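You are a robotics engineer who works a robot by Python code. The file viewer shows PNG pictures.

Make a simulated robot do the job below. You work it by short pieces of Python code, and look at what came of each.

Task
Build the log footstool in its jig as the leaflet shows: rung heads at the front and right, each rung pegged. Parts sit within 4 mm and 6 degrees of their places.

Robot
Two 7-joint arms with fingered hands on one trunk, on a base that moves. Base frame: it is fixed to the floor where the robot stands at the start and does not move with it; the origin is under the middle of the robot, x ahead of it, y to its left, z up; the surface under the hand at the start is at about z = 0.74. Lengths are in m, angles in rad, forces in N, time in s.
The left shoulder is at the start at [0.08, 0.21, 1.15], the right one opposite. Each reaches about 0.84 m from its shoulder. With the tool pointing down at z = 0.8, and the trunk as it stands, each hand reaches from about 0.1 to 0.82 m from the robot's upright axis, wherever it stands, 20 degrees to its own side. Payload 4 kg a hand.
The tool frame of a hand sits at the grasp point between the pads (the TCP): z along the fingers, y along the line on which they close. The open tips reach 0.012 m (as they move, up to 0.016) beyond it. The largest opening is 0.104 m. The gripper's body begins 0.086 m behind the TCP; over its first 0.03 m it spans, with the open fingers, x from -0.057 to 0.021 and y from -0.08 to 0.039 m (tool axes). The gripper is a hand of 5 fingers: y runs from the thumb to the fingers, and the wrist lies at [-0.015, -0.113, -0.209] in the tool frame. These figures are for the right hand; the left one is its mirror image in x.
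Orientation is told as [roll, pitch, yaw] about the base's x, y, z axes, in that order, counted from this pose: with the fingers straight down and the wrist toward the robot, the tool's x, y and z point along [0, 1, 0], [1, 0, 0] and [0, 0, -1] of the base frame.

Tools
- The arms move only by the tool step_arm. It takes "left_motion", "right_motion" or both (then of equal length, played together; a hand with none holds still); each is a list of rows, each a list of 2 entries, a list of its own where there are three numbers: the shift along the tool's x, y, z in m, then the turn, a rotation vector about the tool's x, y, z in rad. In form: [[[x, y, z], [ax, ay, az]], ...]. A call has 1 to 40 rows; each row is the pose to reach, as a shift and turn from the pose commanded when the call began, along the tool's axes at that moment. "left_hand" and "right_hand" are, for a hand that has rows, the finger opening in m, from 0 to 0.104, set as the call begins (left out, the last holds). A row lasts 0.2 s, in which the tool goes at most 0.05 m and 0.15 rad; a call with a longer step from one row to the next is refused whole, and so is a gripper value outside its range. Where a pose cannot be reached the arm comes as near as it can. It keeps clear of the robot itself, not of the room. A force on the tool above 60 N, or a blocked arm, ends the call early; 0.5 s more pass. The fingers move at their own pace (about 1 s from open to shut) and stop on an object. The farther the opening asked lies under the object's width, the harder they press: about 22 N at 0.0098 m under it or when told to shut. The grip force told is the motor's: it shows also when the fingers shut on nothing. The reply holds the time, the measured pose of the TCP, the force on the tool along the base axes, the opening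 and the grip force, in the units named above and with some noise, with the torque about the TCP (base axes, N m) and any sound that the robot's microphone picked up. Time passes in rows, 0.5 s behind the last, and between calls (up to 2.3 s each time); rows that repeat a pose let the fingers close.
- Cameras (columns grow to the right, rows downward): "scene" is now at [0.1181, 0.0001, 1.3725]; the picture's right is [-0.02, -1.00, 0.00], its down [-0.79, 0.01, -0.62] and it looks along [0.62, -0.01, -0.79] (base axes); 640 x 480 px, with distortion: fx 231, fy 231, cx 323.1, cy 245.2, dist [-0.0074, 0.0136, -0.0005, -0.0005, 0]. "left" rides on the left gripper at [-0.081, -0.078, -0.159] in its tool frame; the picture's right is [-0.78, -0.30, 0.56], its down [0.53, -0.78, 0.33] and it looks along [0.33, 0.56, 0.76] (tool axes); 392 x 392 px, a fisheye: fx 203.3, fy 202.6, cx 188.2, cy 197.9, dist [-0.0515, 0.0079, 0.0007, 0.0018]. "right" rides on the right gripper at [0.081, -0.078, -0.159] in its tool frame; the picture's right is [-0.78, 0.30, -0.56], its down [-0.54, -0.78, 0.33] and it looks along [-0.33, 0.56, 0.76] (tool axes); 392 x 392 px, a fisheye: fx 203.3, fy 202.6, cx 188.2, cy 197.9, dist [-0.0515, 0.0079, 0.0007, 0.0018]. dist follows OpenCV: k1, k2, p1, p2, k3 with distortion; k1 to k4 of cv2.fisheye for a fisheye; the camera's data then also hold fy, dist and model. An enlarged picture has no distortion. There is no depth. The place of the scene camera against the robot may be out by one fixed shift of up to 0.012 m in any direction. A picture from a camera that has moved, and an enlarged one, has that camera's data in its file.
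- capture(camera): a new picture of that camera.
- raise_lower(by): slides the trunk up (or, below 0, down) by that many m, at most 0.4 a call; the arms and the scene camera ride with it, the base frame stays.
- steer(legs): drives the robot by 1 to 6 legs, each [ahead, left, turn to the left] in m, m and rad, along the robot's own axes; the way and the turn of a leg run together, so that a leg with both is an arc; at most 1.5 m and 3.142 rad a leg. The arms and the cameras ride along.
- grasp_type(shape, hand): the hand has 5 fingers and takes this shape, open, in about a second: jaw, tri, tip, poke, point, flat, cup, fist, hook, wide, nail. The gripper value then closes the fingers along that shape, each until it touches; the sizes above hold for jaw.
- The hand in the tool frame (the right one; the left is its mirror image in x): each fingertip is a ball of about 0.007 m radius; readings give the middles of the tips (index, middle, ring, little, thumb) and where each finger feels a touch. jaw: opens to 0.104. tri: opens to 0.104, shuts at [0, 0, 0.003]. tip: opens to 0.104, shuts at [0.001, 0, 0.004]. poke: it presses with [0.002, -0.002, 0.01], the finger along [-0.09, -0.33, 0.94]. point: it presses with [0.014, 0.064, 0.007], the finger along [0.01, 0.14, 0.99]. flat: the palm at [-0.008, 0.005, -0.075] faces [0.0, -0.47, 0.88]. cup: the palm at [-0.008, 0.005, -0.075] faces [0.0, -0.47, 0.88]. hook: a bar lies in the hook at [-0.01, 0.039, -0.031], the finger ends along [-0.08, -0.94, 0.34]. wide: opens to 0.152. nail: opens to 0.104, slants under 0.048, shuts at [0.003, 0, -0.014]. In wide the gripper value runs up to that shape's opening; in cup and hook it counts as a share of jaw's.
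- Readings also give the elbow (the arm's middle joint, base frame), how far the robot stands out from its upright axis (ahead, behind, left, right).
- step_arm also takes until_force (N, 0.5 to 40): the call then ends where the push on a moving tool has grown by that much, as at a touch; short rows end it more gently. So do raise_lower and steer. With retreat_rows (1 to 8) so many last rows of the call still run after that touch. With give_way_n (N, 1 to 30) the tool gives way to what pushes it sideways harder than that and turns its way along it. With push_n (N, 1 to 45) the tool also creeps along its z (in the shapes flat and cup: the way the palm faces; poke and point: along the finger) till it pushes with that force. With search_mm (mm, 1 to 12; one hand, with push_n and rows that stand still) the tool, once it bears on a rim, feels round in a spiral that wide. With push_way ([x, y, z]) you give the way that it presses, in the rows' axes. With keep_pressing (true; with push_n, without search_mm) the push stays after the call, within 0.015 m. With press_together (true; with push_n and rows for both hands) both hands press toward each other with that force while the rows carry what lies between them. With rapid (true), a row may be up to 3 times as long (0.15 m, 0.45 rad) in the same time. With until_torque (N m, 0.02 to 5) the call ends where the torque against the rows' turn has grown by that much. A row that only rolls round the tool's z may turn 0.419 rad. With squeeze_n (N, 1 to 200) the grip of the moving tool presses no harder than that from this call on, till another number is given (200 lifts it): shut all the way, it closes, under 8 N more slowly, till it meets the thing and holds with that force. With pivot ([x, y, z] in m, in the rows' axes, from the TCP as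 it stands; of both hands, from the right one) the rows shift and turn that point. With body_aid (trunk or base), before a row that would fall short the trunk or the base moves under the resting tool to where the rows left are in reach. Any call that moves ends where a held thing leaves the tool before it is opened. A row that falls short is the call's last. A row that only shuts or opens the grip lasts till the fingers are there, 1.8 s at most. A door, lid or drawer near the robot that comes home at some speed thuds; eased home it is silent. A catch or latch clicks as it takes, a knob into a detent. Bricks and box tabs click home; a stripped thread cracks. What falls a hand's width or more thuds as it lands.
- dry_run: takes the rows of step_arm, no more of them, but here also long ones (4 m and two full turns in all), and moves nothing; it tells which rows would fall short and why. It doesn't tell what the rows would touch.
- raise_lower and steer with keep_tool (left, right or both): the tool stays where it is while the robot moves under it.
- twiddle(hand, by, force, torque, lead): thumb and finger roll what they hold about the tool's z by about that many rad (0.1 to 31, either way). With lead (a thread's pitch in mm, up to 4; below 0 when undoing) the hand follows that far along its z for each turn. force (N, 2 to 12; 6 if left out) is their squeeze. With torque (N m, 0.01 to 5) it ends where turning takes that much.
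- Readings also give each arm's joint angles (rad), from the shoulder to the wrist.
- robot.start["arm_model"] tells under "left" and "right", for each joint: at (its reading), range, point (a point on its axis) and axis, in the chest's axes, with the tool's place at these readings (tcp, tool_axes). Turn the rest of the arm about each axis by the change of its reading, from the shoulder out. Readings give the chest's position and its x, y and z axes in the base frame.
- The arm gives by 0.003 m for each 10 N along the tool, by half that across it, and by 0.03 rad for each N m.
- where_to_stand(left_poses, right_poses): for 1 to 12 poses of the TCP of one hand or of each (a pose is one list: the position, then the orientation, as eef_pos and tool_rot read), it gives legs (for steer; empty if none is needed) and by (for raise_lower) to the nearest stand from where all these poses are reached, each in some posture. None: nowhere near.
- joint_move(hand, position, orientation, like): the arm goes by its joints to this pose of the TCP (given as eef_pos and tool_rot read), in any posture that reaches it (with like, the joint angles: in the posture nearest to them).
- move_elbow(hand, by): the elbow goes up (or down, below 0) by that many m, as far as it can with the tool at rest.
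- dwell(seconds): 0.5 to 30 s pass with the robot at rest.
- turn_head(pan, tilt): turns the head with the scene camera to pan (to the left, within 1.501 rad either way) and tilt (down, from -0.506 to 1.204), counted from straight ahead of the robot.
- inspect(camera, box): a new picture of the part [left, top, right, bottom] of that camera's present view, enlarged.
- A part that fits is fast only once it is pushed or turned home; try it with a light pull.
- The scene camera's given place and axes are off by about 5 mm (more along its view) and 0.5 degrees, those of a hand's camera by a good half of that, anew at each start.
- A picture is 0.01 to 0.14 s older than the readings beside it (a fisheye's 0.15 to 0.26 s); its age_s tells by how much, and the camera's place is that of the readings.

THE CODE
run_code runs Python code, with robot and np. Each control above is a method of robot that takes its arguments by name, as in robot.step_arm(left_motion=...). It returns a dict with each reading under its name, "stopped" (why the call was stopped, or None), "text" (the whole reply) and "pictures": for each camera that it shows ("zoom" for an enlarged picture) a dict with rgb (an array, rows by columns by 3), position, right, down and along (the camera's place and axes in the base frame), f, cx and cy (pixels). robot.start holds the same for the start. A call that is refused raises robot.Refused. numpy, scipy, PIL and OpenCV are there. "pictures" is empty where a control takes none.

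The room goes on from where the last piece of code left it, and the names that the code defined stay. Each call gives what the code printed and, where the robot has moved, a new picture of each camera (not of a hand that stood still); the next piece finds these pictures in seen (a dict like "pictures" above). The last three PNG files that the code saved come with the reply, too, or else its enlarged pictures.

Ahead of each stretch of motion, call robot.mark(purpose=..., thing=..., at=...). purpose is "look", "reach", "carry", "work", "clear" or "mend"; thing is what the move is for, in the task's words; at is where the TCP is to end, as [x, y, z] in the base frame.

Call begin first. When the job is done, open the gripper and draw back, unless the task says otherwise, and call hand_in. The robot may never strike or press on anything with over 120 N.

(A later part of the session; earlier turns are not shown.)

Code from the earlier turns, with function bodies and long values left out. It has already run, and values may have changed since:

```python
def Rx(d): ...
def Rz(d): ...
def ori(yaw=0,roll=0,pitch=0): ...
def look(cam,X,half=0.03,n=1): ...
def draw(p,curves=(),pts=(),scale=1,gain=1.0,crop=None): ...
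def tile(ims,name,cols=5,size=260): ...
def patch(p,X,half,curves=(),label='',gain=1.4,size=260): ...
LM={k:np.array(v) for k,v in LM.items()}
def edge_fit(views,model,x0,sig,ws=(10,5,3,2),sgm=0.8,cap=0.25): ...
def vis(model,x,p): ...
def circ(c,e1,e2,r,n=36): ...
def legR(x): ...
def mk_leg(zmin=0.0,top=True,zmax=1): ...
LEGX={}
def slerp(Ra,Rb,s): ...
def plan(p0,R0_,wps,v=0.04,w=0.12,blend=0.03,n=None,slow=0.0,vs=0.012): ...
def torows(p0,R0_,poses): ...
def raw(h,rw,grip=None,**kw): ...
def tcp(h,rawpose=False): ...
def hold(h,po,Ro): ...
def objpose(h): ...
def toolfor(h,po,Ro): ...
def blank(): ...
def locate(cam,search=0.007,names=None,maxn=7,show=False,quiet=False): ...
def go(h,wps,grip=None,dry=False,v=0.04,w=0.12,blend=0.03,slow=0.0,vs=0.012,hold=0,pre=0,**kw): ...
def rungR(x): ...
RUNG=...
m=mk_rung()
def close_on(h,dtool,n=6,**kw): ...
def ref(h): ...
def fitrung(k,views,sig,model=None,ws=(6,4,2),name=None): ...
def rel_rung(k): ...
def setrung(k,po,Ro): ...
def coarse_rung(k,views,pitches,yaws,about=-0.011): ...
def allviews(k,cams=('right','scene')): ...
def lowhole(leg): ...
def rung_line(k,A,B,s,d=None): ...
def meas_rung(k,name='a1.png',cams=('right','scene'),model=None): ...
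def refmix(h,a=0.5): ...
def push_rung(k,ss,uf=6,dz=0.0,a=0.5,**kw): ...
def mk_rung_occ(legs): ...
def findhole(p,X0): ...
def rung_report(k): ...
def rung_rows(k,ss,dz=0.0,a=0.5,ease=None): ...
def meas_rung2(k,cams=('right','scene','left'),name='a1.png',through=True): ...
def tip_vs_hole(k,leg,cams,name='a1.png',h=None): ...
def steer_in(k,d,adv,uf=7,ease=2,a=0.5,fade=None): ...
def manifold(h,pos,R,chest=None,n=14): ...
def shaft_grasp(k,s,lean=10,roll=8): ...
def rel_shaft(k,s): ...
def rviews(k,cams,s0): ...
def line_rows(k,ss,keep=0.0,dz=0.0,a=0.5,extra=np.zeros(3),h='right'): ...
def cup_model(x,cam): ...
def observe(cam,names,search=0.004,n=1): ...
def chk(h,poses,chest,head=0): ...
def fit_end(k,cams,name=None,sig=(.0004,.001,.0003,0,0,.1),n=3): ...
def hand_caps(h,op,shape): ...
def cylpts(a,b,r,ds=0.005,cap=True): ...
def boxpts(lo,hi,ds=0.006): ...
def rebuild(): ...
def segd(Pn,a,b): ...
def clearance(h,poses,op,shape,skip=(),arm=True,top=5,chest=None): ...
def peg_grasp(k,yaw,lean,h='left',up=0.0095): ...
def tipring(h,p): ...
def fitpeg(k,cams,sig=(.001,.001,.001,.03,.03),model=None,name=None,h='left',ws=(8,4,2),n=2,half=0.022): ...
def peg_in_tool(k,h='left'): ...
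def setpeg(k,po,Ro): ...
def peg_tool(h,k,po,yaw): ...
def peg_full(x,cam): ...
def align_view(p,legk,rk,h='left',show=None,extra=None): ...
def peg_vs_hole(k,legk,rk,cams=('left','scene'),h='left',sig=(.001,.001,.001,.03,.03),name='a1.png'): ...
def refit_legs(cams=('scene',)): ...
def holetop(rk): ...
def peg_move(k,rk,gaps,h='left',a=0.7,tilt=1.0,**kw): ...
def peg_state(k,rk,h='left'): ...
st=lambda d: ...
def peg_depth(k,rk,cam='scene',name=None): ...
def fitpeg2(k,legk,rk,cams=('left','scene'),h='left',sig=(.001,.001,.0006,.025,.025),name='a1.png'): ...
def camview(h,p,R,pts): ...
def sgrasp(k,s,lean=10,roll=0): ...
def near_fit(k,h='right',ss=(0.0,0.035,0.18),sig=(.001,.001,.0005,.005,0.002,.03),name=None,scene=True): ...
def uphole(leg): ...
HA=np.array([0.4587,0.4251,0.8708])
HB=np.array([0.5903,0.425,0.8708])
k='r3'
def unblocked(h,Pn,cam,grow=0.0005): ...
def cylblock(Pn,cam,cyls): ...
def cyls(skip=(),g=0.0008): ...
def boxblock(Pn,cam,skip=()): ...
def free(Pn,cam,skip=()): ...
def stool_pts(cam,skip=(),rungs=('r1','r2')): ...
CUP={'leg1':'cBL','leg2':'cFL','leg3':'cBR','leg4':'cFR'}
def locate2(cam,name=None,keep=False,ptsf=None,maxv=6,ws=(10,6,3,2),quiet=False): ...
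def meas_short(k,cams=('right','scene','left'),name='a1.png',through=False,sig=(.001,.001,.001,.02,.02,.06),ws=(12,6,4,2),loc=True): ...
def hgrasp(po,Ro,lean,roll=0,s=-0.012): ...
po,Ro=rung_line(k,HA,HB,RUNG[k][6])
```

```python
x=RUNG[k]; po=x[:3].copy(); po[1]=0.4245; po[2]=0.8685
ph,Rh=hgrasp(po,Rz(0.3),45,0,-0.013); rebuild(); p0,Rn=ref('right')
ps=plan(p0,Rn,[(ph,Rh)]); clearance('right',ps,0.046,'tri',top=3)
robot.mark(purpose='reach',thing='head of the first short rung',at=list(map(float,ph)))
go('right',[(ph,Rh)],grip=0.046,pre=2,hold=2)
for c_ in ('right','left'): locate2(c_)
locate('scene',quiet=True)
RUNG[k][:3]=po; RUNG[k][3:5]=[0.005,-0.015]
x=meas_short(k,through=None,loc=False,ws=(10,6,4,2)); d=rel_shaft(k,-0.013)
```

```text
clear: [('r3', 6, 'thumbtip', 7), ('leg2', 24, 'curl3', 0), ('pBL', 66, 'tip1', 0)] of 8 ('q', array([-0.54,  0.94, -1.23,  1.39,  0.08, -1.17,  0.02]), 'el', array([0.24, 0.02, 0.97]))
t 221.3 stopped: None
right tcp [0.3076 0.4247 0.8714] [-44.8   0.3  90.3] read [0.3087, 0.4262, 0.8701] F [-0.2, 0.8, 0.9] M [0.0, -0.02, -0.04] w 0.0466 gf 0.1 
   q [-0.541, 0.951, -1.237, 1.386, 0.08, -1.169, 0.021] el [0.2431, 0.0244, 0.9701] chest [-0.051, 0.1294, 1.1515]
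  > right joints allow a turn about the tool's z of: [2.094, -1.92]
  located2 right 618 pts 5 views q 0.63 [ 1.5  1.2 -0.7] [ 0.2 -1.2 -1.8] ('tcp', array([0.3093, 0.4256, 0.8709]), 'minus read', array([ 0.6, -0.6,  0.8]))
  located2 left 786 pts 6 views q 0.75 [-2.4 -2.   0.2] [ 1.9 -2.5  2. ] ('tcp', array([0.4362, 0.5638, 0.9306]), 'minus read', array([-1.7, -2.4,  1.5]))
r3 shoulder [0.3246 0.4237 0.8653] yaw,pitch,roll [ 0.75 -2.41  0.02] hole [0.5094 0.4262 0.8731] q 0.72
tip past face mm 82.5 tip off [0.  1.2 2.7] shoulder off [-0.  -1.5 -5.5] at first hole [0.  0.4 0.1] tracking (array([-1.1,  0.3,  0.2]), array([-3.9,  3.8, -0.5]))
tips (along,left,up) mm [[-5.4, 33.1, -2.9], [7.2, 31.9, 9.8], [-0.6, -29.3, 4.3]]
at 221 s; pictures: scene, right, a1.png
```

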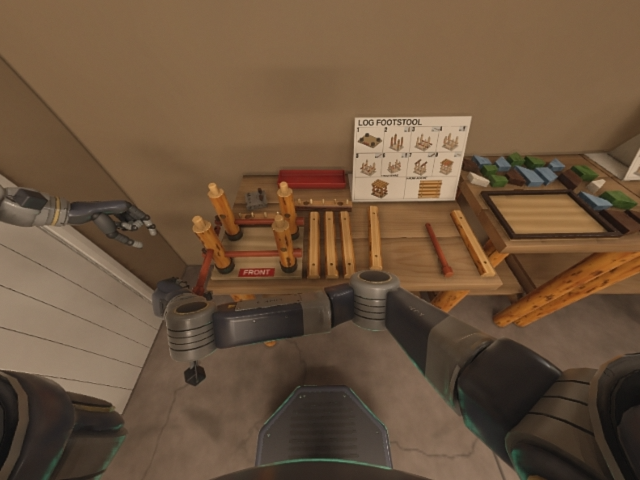

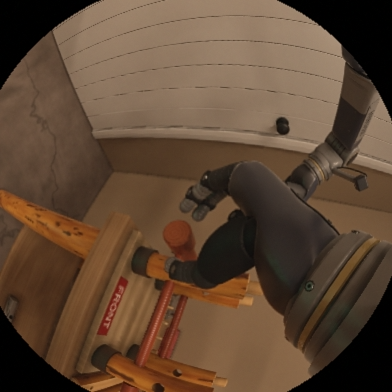

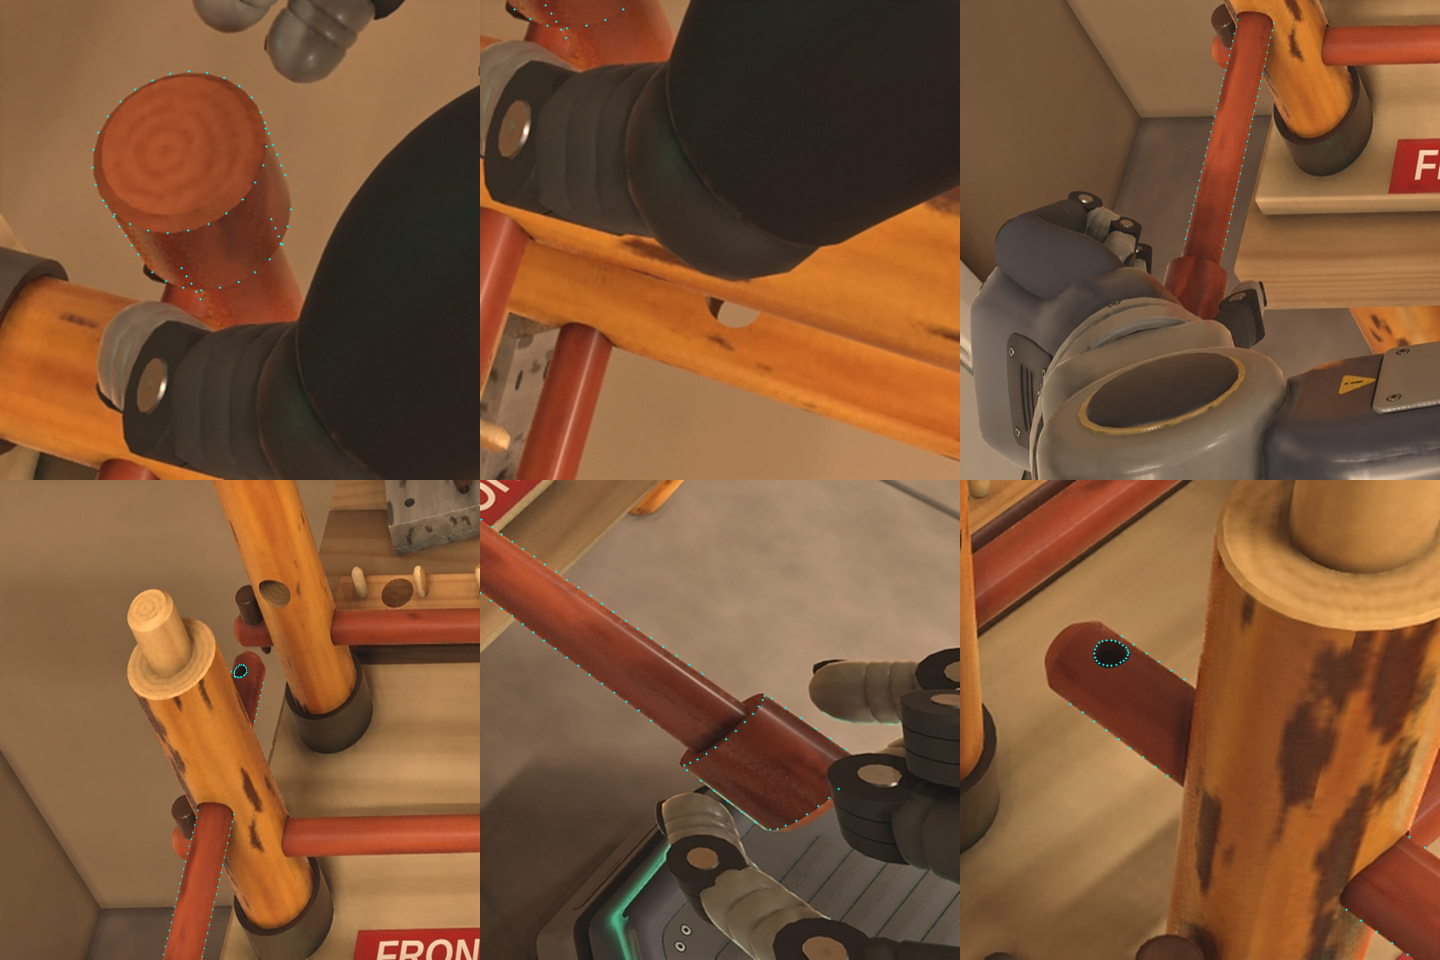

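```python
d=d/1000; sh=-np.array([0.0003,(d[0,1]+d[1,1])/4+d[2,1]/2,(d[0,2]+d[1,2])/4+d[2,2]/2]); print(sh)
pc,Rc=tcp('right'); p0,Rn=refmix('right',0.5)
raw('right',torows(p0,Rn,[(pc+sh,Rn)]*2),grip=0.036)
close_on('right',[0,0,0],n=3)
x=meas_short(k,through=None,ws=(8,4,2)); d=rel_shaft(k,-0.013)
```

```text
[-0.0003 -0.0016 -0.0039]
t 222.2 stopped: None
right tcp [0.3079 0.4239 0.8684] [-44.9   0.3  90.2] read [0.3088, 0.4257, 0.867] F [-0.1, 0.5, -0.5] M [0.02, 0.02, 0.02] w 0.0353 gf 0.0 
   q [-0.538, 0.942, -1.241, 1.384, 0.073, -1.164, 0.024] el [0.2414, 0.0252, 0.971] chest [-0.0511, 0.1295, 1.1515]
  > right joints allow a turn about the tool's z of: [2.094, -1.92]
t 223.9 stopped: None
right tcp [0.3067 0.4239 0.8658] [-44.8   0.3  90.3] read [0.3084, 0.4246, 0.8649] F [-0.1, -0.6, 0.5] M [-0.03, -0.02, 0.03] w 0.02 gf 21.9 
   q [-0.538, 0.941, -1.241, 1.384, 0.072, -1.162, 0.024] el [0.2428, 0.0214, 0.9694] chest [-0.051, 0.1295, 1.1515]
  > right_touch: [[0.0072, 0.0124, 0.0023], [-0.009, 0.0126, 0.0045], -, -, [-0.0004, -0.0137, 0.0016]]
  > right joints allow a turn about the tool's z of: [2.094, -1.92]
  located2 right 614 pts 6 views q 0.67 [1.9 1.1 0.5] [ 0.  -0.7 -2.3] ('tcp', array([0.3089, 0.4246, 0.8664]), 'minus read', array([0.5, 0. , 1.5]))
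  located2 left 785 pts 6 views q 0.76 [-2.6 -2.1  0.2] [ 1.9 -3.   2.3] ('tcp', array([0.436 , 0.5638, 0.9306]), 'minus read', array([-1.8, -2.5,  1.5]))
r3 shoulder [0.3241 0.4243 0.866 ] yaw,pitch,roll [ 0.03 -2.02  2.93] hole [0.5089 0.4244 0.8725] q 0.74
tip past face mm 82.0 tip off [-0.  -0.6  2.1] shoulder off [-0.  -0.9 -4.8] at first hole [-0.  -0.7 -0.1] tracking (array([-0.7,  0.1, -1.1]), array([-4.6,  3.5,  0.7]))
tips (along,left,up) mm [[-5.7, 16.2, -8.3], [7.5, 18.6, 4.0], [0.0, -17.6, -1.5]]
at 224 s; pictures: scene, right, a1.png
```

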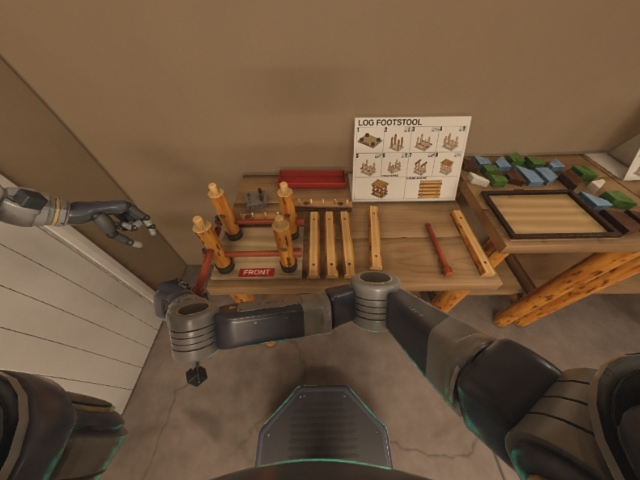

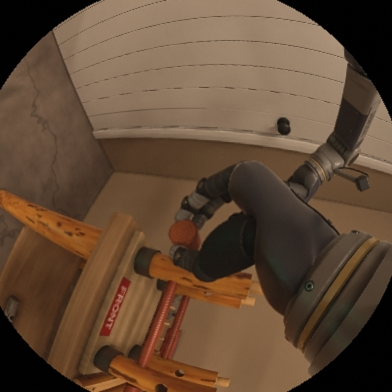

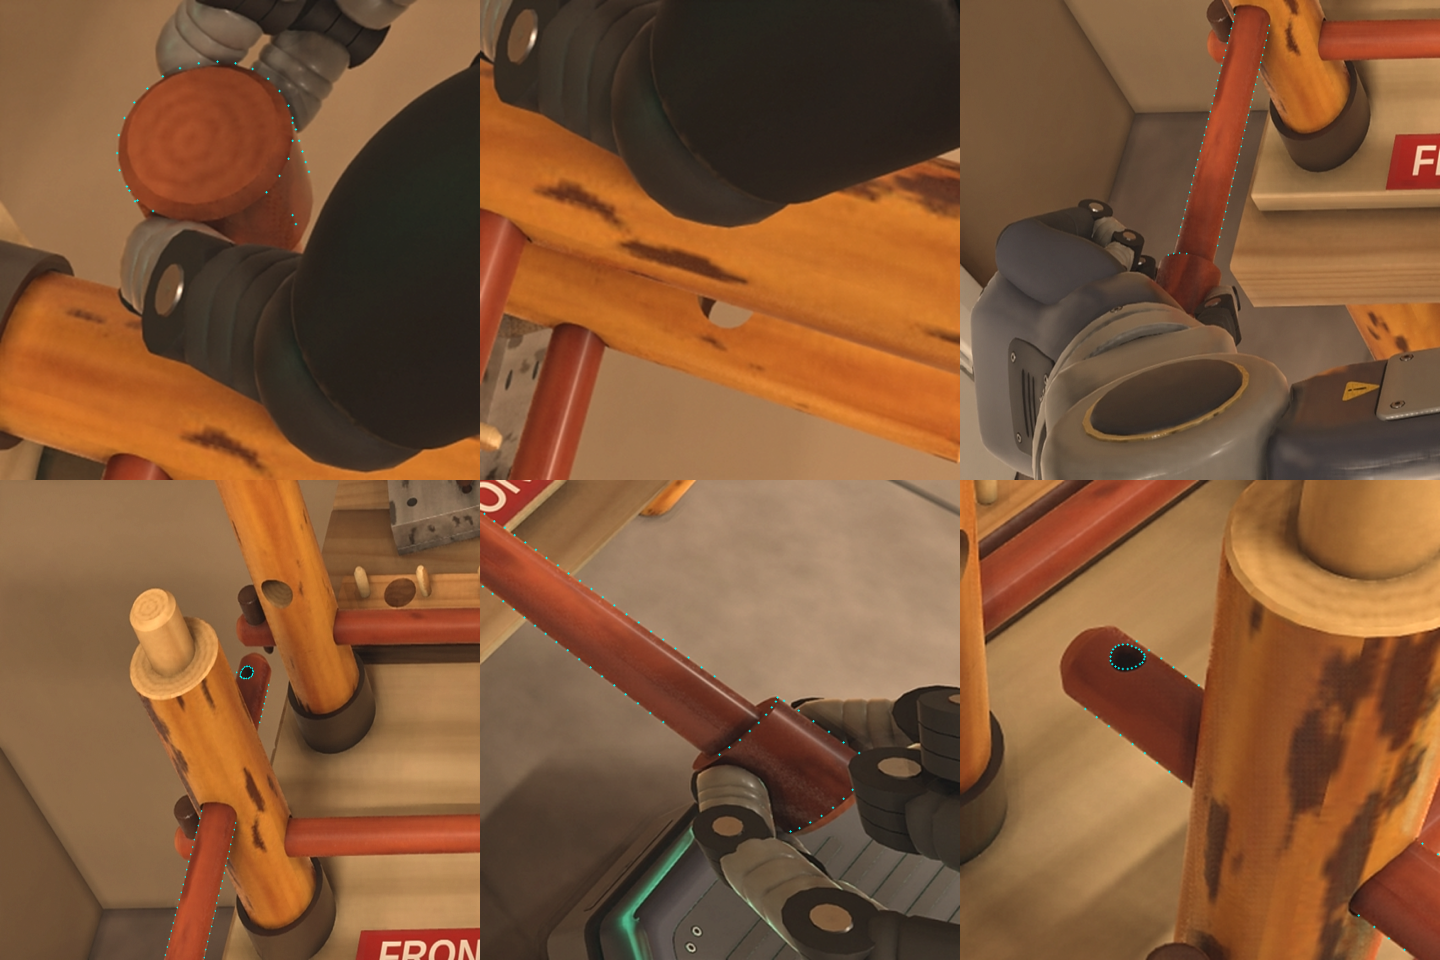

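```python
hold('right',RUNG[k][:3],rungR(RUNG[k]))
robot.mark(purpose='work',thing='first short rung through the left legs',at=[0.421,0.425,0.871])
def eased(k,ss,n=3,a=0.6,dz=0.0,keep=0.0):
    p0,Rn=refmix('right',a); po,Ro=objpose('right'); ex=(HB-HA)/np.linalg.norm(HB-HA); s0=(po-HA)@ex+0.022+RUNG[k][6]
    def T(s):
        po,Ro=rung_line(k,HA,HB,s); return toolfor('right',po+[0,0,dz],Ro@Rx(keep))
    pb,Rb=T(s0); ps=[]
    for i,s in enumerate(ss):
        p,R=T(s); f=max(1-(i+1)/n,0); ps.append((p+(p0-pb)*f,slerp(R,Rn,f)))
    return torows(p0,Rn,ps)
raw('right',eased(k,list(np.arange(0.086,0.1291,0.005))+[0.129]*3,n=3),until_force=7)
x=meas_short(k,through=True,ws=(8,4,2))
```

```text
t 226.4 stopped: None
right tcp [0.3538 0.4232 0.8721] [-42.9   2.9  90.4] read [0.3552, 0.4255, 0.8724] F [0.7, 0.6, -1.3] M [-0.02, 0.01, 0.04] w 0.02 gf 22.2 
   q [-0.508, 1.021, -1.203, 1.274, 0.232, -1.101, -0.101] el [0.2574, 0.0231, 0.9866] chest [-0.0518, 0.1287, 1.1503]
  > right_touch: [[0.0078, 0.0117, 0.0018], [-0.0095, 0.0121, 0.0038], -, -, [0.0004, -0.0136, 0.0017]]
  > right joints allow a turn about the tool's z of: [2.094, -1.571]
  located2 right 566 pts 6 views q 0.71 [0.7 2.  0.2] [-2.2  1.1 -1.4] ('tcp', array([0.3545, 0.4248, 0.872 ]), 'minus read', array([-0.7, -0.7, -0.4]))
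  located2 left 785 pts 6 views q 0.75 [-2.8 -2.   0. ] [ 1.7 -3.6  2.8] ('tcp', array([0.4359, 0.5638, 0.9305]), 'minus read', array([-1.8, -2.4,  1.4]))
r3 shoulder [0.37   0.4244 0.871 ] yaw,pitch,roll [-0.04  0.47  0.6 ] hole [0.5549 0.4243 0.8695] q 0.76
tip past face mm 128.0 tip off [-0.  -0.7 -1.4] shoulder off [-0.  -0.8  0.2] at first hole [-0.  -0.7 -0.5] tracking (array([-0.2,  0.1,  1.5]), array([4.6, 0.4, 4.3]))
at 226 s; pictures: scene, right, a1.png
```

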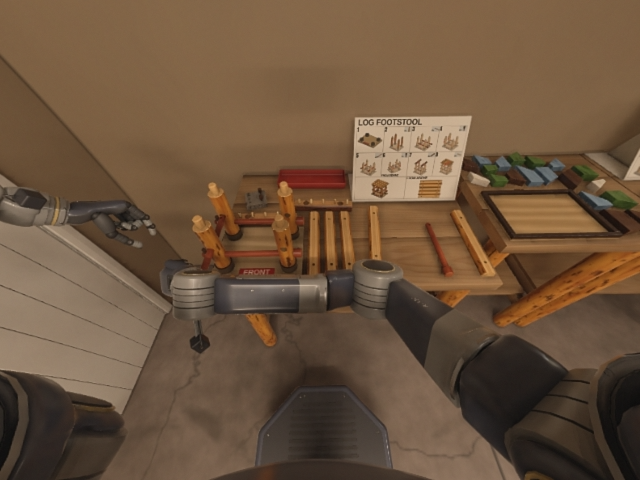

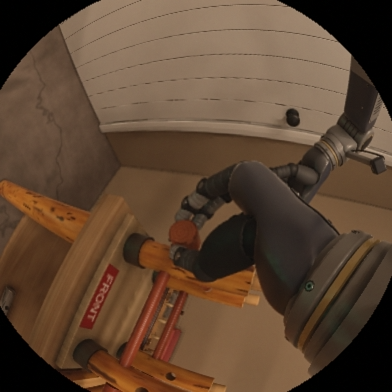

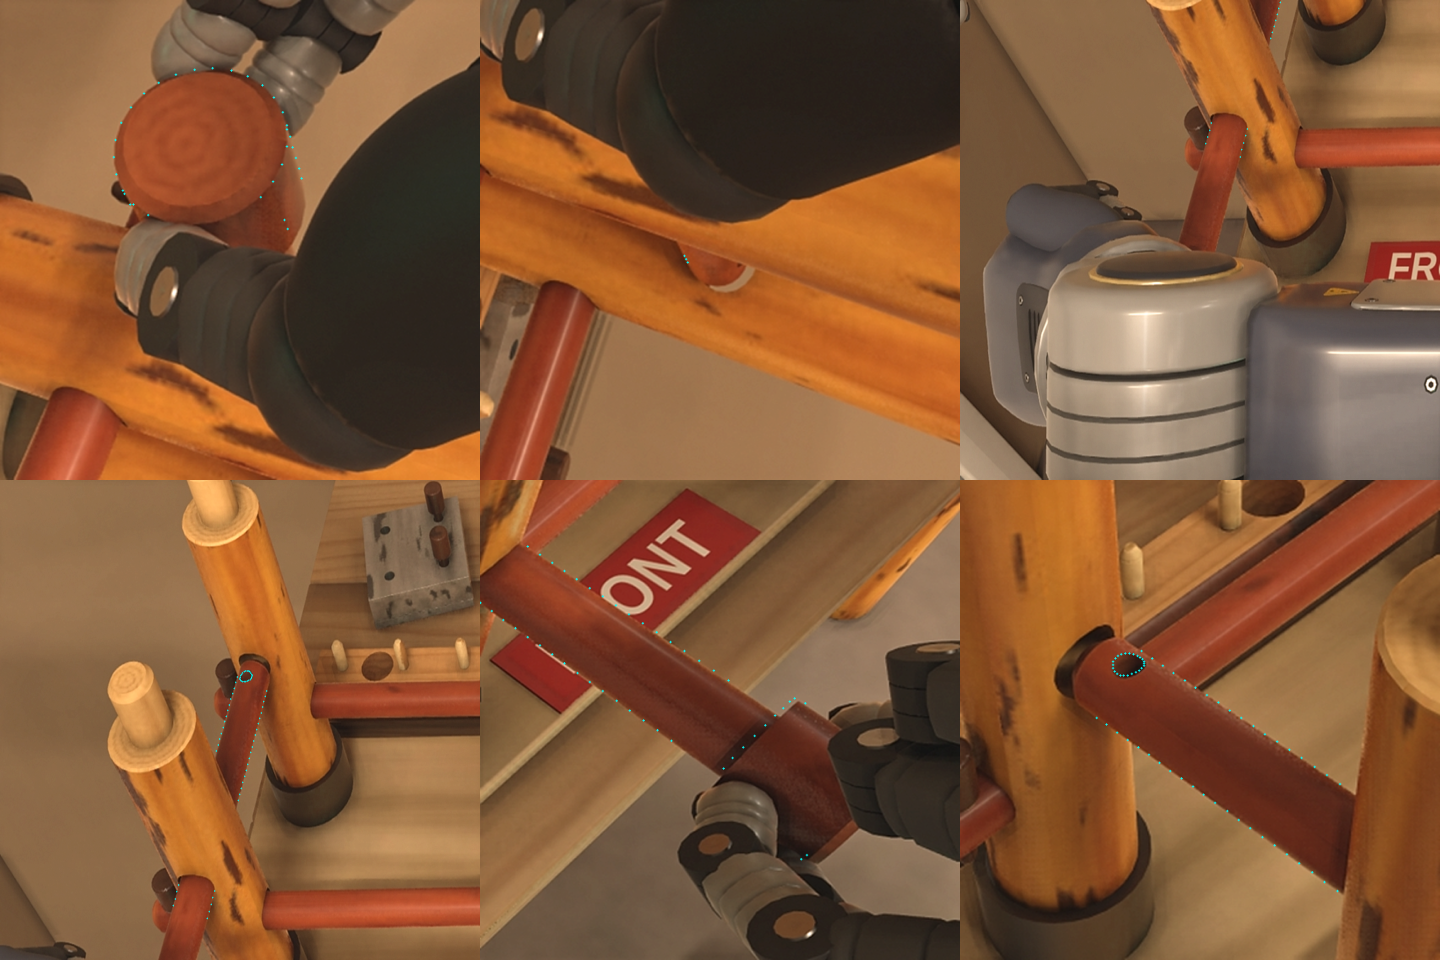

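```python
hold('right',RUNG[k][:3],rungR(RUNG[k]))
raw('right',eased(k,[0.13,0.133,0.137]+list(np.arange(0.142,0.193,0.005))+[0.1945,0.1965,0.198,0.199],n=2,dz=-0.0004),until_force=7)
x=meas_short(k,through=True,ws=(8,4,2))
```

```text
t 230.3 stopped: None
right tcp [0.424  0.4256 0.873 ] [-43.4   3.6  90.3] read [0.4256, 0.4266, 0.8715] F [-1.4, 0.2, 2.1] M [0.02, 0.0, -0.04] w 0.02 gf 22.1 
   q [-0.487, 1.08, -1.154, 1.079, 0.34, -0.951, -0.258] el [0.2633, 0.0209, 1.0026] chest [-0.0521, 0.1285, 1.1504]
  > right_touch: [[0.0062, 0.0114, 0.0022], [-0.0087, 0.0128, 0.0037], -, -, [-0.0002, -0.0127, 0.0019]]
  > right joints allow a turn about the tool's z of: [1.92, -1.047]
  located2 right 530 pts 6 views q 0.76 [ 0.5  0.8 -2.8] [-1.4 -5.2 -2.8] ('tcp', array([0.4251, 0.4258, 0.871 ]), 'minus read', array([-0.5, -0.8, -0.5]))
  located2 left 647 pts 6 views q 0.66 [-2.5 -2.  -0.2] [ 1.3 -2.7  2.4] ('tcp', array([0.4358, 0.5636, 0.9305]), 'minus read', array([-1.7, -2.5,  1.2]))
r3 shoulder [0.4396 0.4252 0.8707] yaw,pitch,roll [0.07 0.04 8.33] hole [0.6246 0.4254 0.8706] q 0.76
tip past face mm 197.7 tip off [ 0.   0.5 -0.2] shoulder off [ 0.   0.1 -0.1] at first hole [ 0.   0.2 -0.1] tracking (array([-0.8,  0.5,  0.2]), array([-0.9, -1.9,  1.7]))
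at 230 s; pictures: scene, right, a1.png
```

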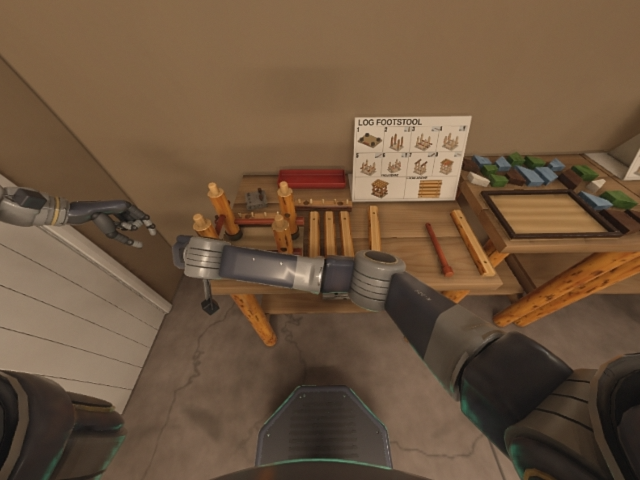

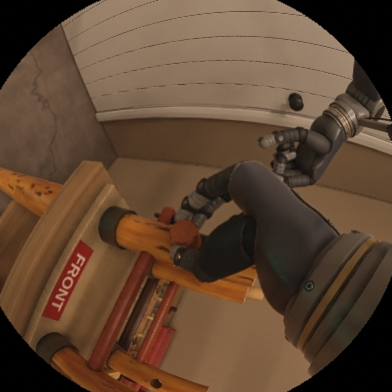

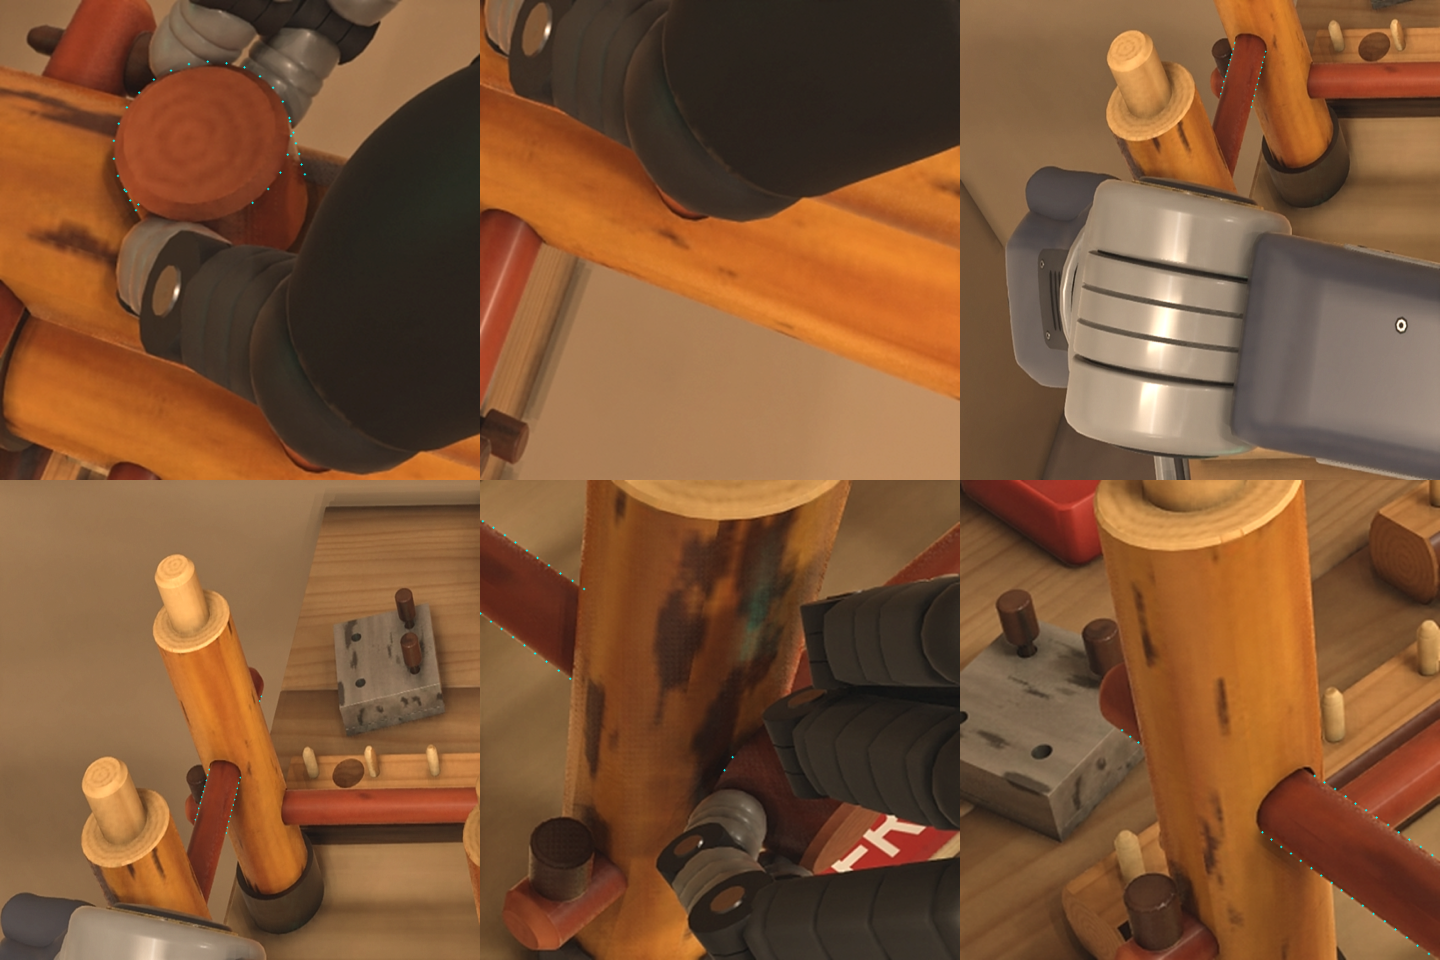

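```python
RUNG[k][5]=0.0
ims=[]
for c_,X,hf in (('left',HA+[-0.024,0,0],0.022),('right',HA+[-0.024,0,0],0.022),('scene',HB+[0.031,0,0.005],0.02),('left',HB+[0.031,0,0.003],0.02)):
    p=look(c_,X,hf,n=4); ims.append(patch(p,X,hf,[m(RUNG[k],p['position'])[0]],gain=2.0,size=640))
tile(ims,'a1.png',2,640)
```

```text
at 230 s; pictures: a1.png
```

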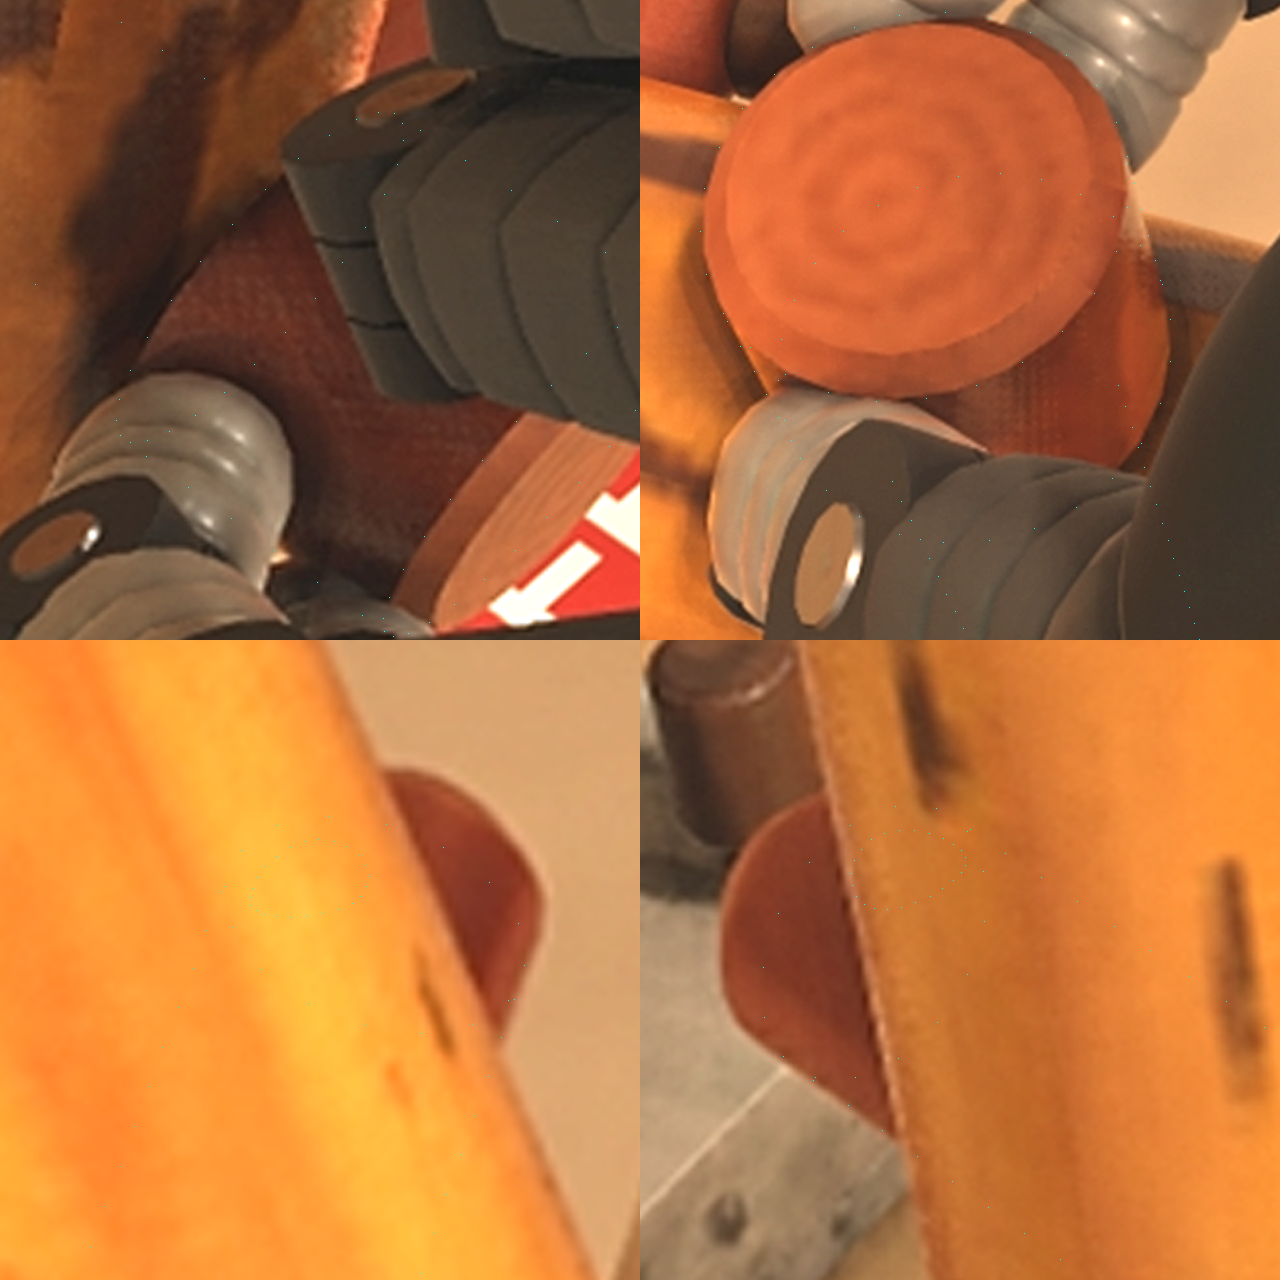

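```python
def leg_now(k_,cams=('scene','left','right'),zmin=0.05,store=False,name=None):
    x0=LEGX[k_].copy(); vs=[v for v in [look(c_,[x0[:3]+[0,0,.05],x0[:3]+[0,0,.21]],0.025,n=2) for c_ in cams] if v is not None]; base=mk_leg(zmin=zmin); cache={}
    def mm(y,cam):
        Pn,T,Wm=base(y,cam); key=tuple(cam.round(4))
        if key not in cache:
            ok=free(Pn,cam,(k_,))
            for rk in RUNG: ok=ok*(segd(Pn,RUNG[rk][:3]-rungR(RUNG[rk])[:,0]*0.02,RUNG[rk][:3]+rungR(RUNG[rk])[:,0]*RUNG[rk][6])>0.0105)
            cache[key]=ok
        return Pn,T,Wm*cache[key]
    x,q=edge_fit(vs,mm,x0,[.0004,.0004,.0003,.01,.01,.01]+[0]*7,ws=(8,4,2))
    top=x[:3]+legR(x)[:,2]*0.2155; print(k_,'base-cup',((x[:3]-LM[CUP[k_]])[:2]*1000).round(1),'z',x[2].round(4),'tilt',np.degrees(x[3:5]).round(2),'top-cup',((top-LM[CUP[k_]])[:2]*1000).round(1),q)
    if store: LEGX[k_]=x
    if name: tile([draw(p,[vis(mm,x,p)],scale=1.5,gain=1.4) for p in vs],name,3,520)
    return x
locate('left'); locate('scene')
for k_ in LEGX: leg_now(k_,('scene','left'))
blank()
```

```text
located left ['cBL', 'cFR', 's2f', 'b2L', 's3f', 's3b', 's5f'] [-1.1  0.1 -1.3] [-2.3 -0.4  0.4] err [0.29 0.64 0.35 0.43 0.11 0.1  1.39]
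    tcp [0.4368 0.5649 0.9293] minus given [-1.1 -0.3 -1.2] minus read [-0.7 -1.2 -0. ] rot-read [-5.1 -0.   1.1]
  located scene ['cBL', 's1b', 's2b', 's3b', 's5f', 'b1L', 's4b'] [-0.5  0.6 -0.4] [-0.5 -0.8 -0.2] err [0.07 0.04 0.04 0.08 0.04 0.06 0.05]
leg4 base-cup [0.1 0.5] z 0.7572 tilt [-0.03  0.01] top-cup [0.2 0.6] 0.82
leg3 base-cup [0.2 0.6] z 0.7572 tilt [-0.08  0.02] top-cup [0.3 0.9] 0.89
leg2 base-cup [-0.1 -0.2] z 0.7576 tilt [0.71 0.49] top-cup [ 1.7 -2.9] 0.43
leg1 base-cup [ 0.  -0.6] z 0.7568 tilt [-0.27  0.1 ] top-cup [0.4 0.4] 0.82
at 230 s; pictures: a1.png
```

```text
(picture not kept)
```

```python
RUNG['r3'][:6]=[0.4368,0.4251,0.8703,0,0,0]; rebuild()
k='r4'; pg,Rg=sgrasp(k,0.055,10,2); pc,Rc=tcp('right'); p0,Rn=ref('right')
wps=[(pc+[-0.05,0,0.012],Rc),(np.array([0.33,0.33,0.89]),slerp(Rc,Rg,0.15)),(np.array([0.34,0.08,0.88]),slerp(Rc,Rg,0.6)),(pg+[-0.015,0.02,0.07],Rg),(pg+[0,0,0.022],Rg)]
ps=plan(p0,Rn,wps); clearance('right',ps[1:],0.042,'tri'); go('right',wps,dry=True,pre=2)
robot.mark(purpose='reach',thing='second short rung',at=list(map(float,pg)))
go('right',wps,grip=0.042,pre=2,hold=2,slow=0.015)
locate('right'); locate('scene',quiet=True); near_fit(k,name='a1.png'); d=rel_shaft(k,0.055)
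```

```text
clear: [('r3', 16, 'tip1', 0), ('r4', 18, 'thumbtip', 21), ('table', 25, 'thumbtip', 21), ('leg2', 40, 'tip1', 0), ('pBL', 57, 'tip1', 0)] of 22 ('q', array([ 0.84,  1.12, -1.03,  0.53,  1.58, -1.57, -2.06]), 'el', array([ 0.19, -0.29,  1.01]))
25 rows; every row is in reach
t 237.5 stopped: None
right tcp [ 0.4959 -0.2714  0.7783] [-9.9 -2.1 90. ] read [0.4969, -0.2698, 0.7788] F [0.2, 0.1, 0.5] M [-0.02, -0.02, -0.01] w 0.0425 gf 0.2 
   q [0.845, 1.121, -1.019, 0.539, 1.574, -1.58, -2.059] el [0.1916, -0.2933, 1.0109] chest [-0.0513, 0.1276, 1.15]
  > right joints allow a turn about the tool's z of: [4.887, -0.524]
  located right ['s5f', 's5b', 's4f', 's3f', 's2f', 's3b', 's1f'] [-0.5 -0.2  0.8] [-0.9  0.8 -0.5] err [0.1  0.13 0.02 0.07 0.08 0.07 0.11]
    tcp [ 0.4953 -0.2718  0.7789] minus given [-0.6 -0.3  0.6] minus read [-1.6 -2.   0.1] rot-read [-3.1  0.  -0.1]
r4 shoulder [ 0.44   -0.2711  0.7541] yaw,pitch,roll [-0.06  1.28  0.89] hole [ 0.6249 -0.2712  0.75  ] q 0.79
tips (along,left,up) mm [[-9.1, 27.4, 21.5], [9.9, 28.2, 24.8], [0.4, -29.4, 22.6]]
at 237 s; pictures: scene, right, a1.png
```

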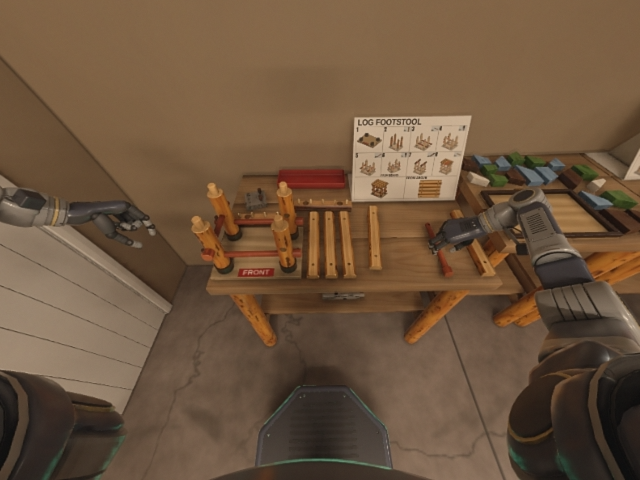

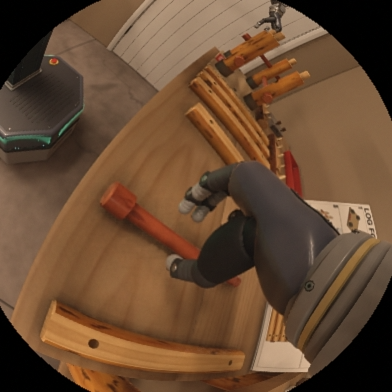

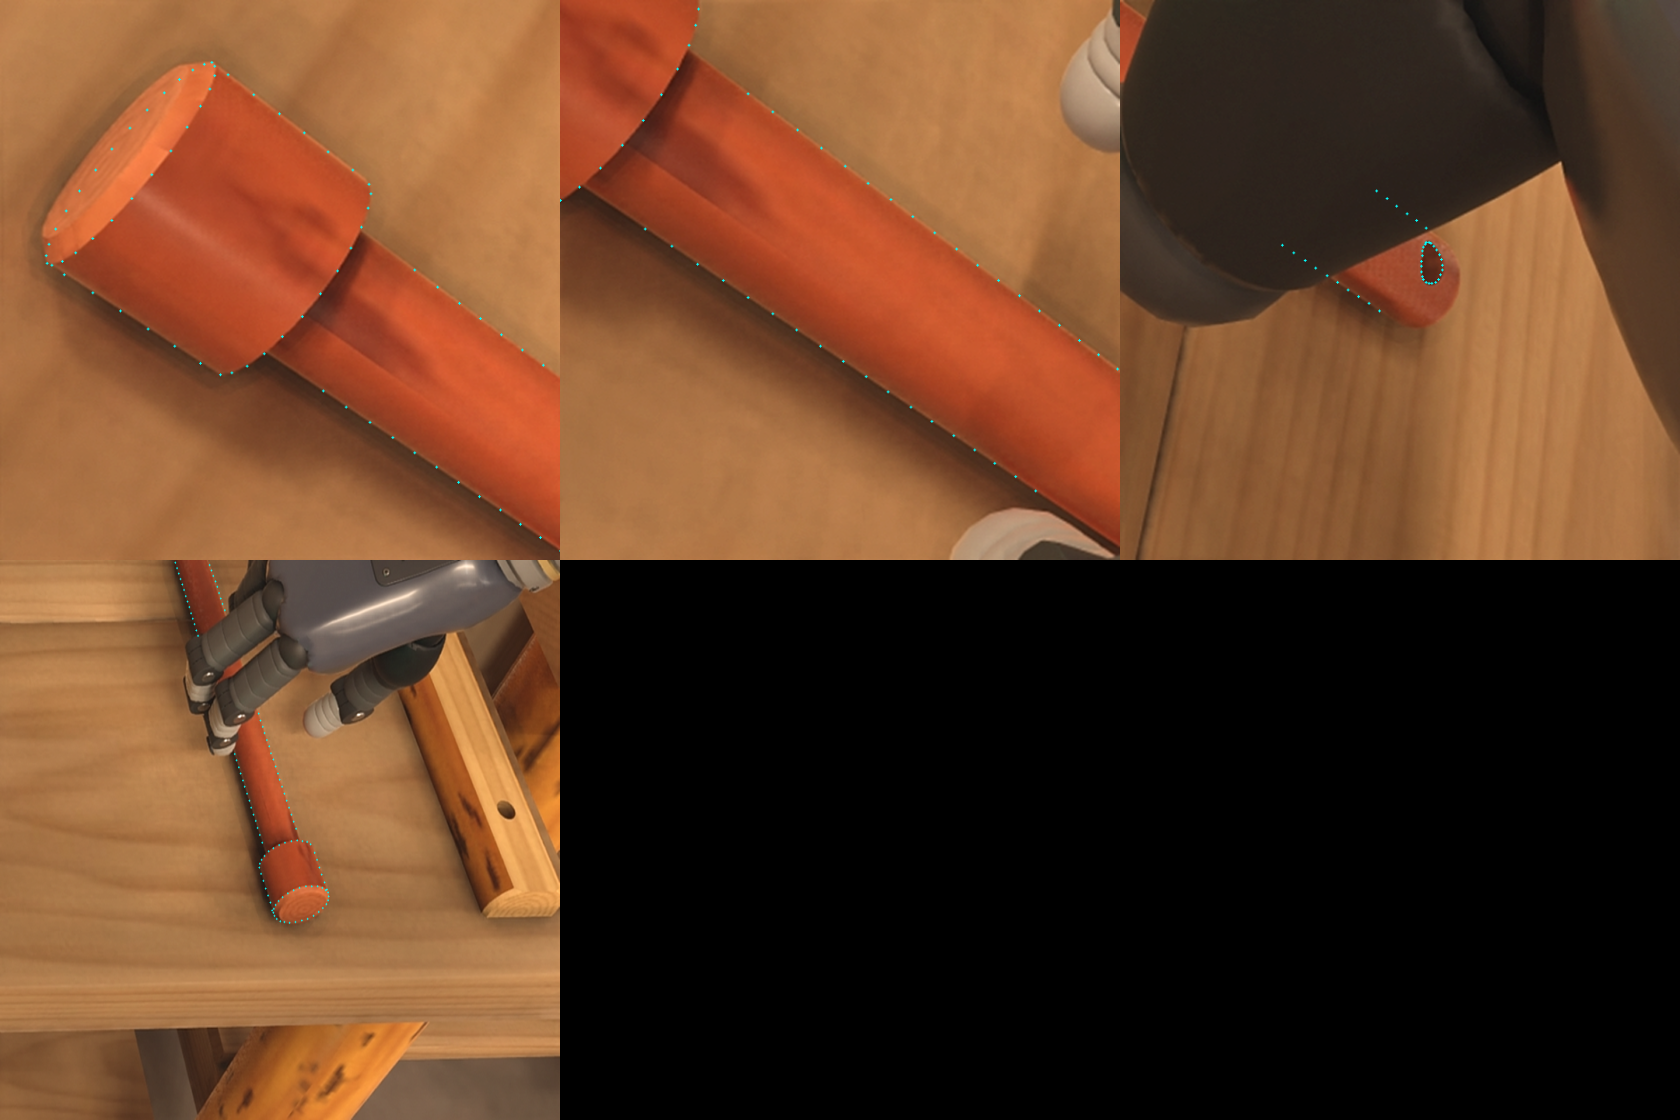

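```python
locate2('left')
def seat_fit(rk,cams=('scene','left'),name=None,sig=(.002,.0004,.0004,.003,.003,0)):
    x=RUNG[rk]; ex=rungR(x)[:,0]; vs=[]
    for c_ in cams: vs+=[look(c_,x[:3]-ex*0.008,0.03,n=3),look(c_,x[:3]+ex*0.09,0.04,n=2),look(c_,x[:3]+ex*x[10],0.025,n=3)]
    vs=[v for v in vs if v is not None]; cache={}
    def mm(y,cam):
        Pn,T,Wm=m(y,cam); ex,ey,ez=rungR(y).T; b=circ(y[:3]+ex*(y[6]-0.003),ey,ez,y[7],24); e=circ(y[:3]-ex*0.024,ey,ez,0.012,24)
        Pn=np.vstack([Pn,e[0]]);T=np.vstack([T,e[1]]);Wm=np.r_[Wm,np.ones(24)*((cam-y[:3])@ex<-0.03)*0.7]; key=tuple(cam.round(4))
        if key not in cache: cache[key]=free(Pn,cam,(rk,))
        return Pn,T,Wm*cache[key]
    x=fitrung(rk,vs,list(sig),model=mm,ws=(6,4,2))
    if name: tile([draw(p,[vis(mm,x,p)],scale=1.5,gain=1.6) for p in vs],name,3,480)
seat_fit('r3',name='a2.png')
for k_ in ('leg2','leg1'): leg_now(k_,('scene','left'))
k='r4'; d=d/1000; sh=-np.array([0,(d[0,1]+d[1,1])/4+d[2,1]/2,(d[0,2]+d[1,2])/4+d[2,2]/2-0.0008]); print(sh)
pc,Rc=tcp('right'); p0,Rn=refmix('right',0.5)
raw('right',torows(p0,Rn,[(p0+(pc+sh-p0)*f,Rn) for f in (0.3,0.7,0.95,1,1,1)]),grip=0.029,until_force=4)
locate('right'); near_fit(k,scene=False); d=rel_shaft(k,0.055)
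```

```text
located2 left 744 pts 6 views q 0.73 [-2.1 -1.6  0.6] [ 0.9 -1.5 -0.2] ('tcp', array([0.4366, 0.563 , 0.9311]), 'minus read', array([ 0.2, -1.8,  1.8]))
r3 shoulder [0.4369 0.425  0.8701] yaw,pitch,roll [0.03 0.02 0.  ] hole [0.6219 0.4251 0.8701] q 0.8
leg2 base-cup [-0.3 -0.2] z 0.7578 tilt [ 0.01 -0.04] top-cup [-0.5 -0.3] 0.87
leg1 base-cup [-0.2 -0.5] z 0.758 tilt [ 0.04 -0.16] top-cup [-0.8 -0.7] 0.85
[-0.      0.0008 -0.0221]
t 239.1 stopped: None
right tcp [ 0.4947 -0.2709  0.7571] [-9.8 -2.1 90. ] read [0.4969, -0.2695, 0.7564] F [-0.3, 0.7, -0.4] M [-0.01, -0.02, -0.05] w 0.0278 gf 0.0 
   q [0.815, 1.101, -1.012, 0.473, 1.564, -1.548, -2.112] el [0.194, -0.2851, 1.0038] chest [-0.0513, 0.1276, 1.15]
  > right joints allow a turn about the tool's z of: [4.712, -0.349]
  located right ['s5f', 's5b', 's4f', 's3f', 's2f', 's3b', 's2b'] [ 1.   1.9 -0.1] [-0.6 -0.6  0.2] err [0.13 0.06 0.13 0.14 0.16 0.1  0.07]
    tcp [ 0.4958 -0.2691  0.757 ] minus given [ 1.1  1.8 -0.1] minus read [-1.1  0.4  0.6] rot-read [-2.9  0.5  0.2]
r4 shoulder [ 0.4401 -0.2709  0.7541] yaw,pitch,roll [-0.12  1.23  1.22] hole [ 0.625  -0.2713  0.7501] q 0.82
tips (along,left,up) mm [[-7.5, 22.9, -0.2], [10.6, 23.4, 2.4], [1.5, -20.1, 1.4]]
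at 239 s; pictures: scene, right, a2.png
```

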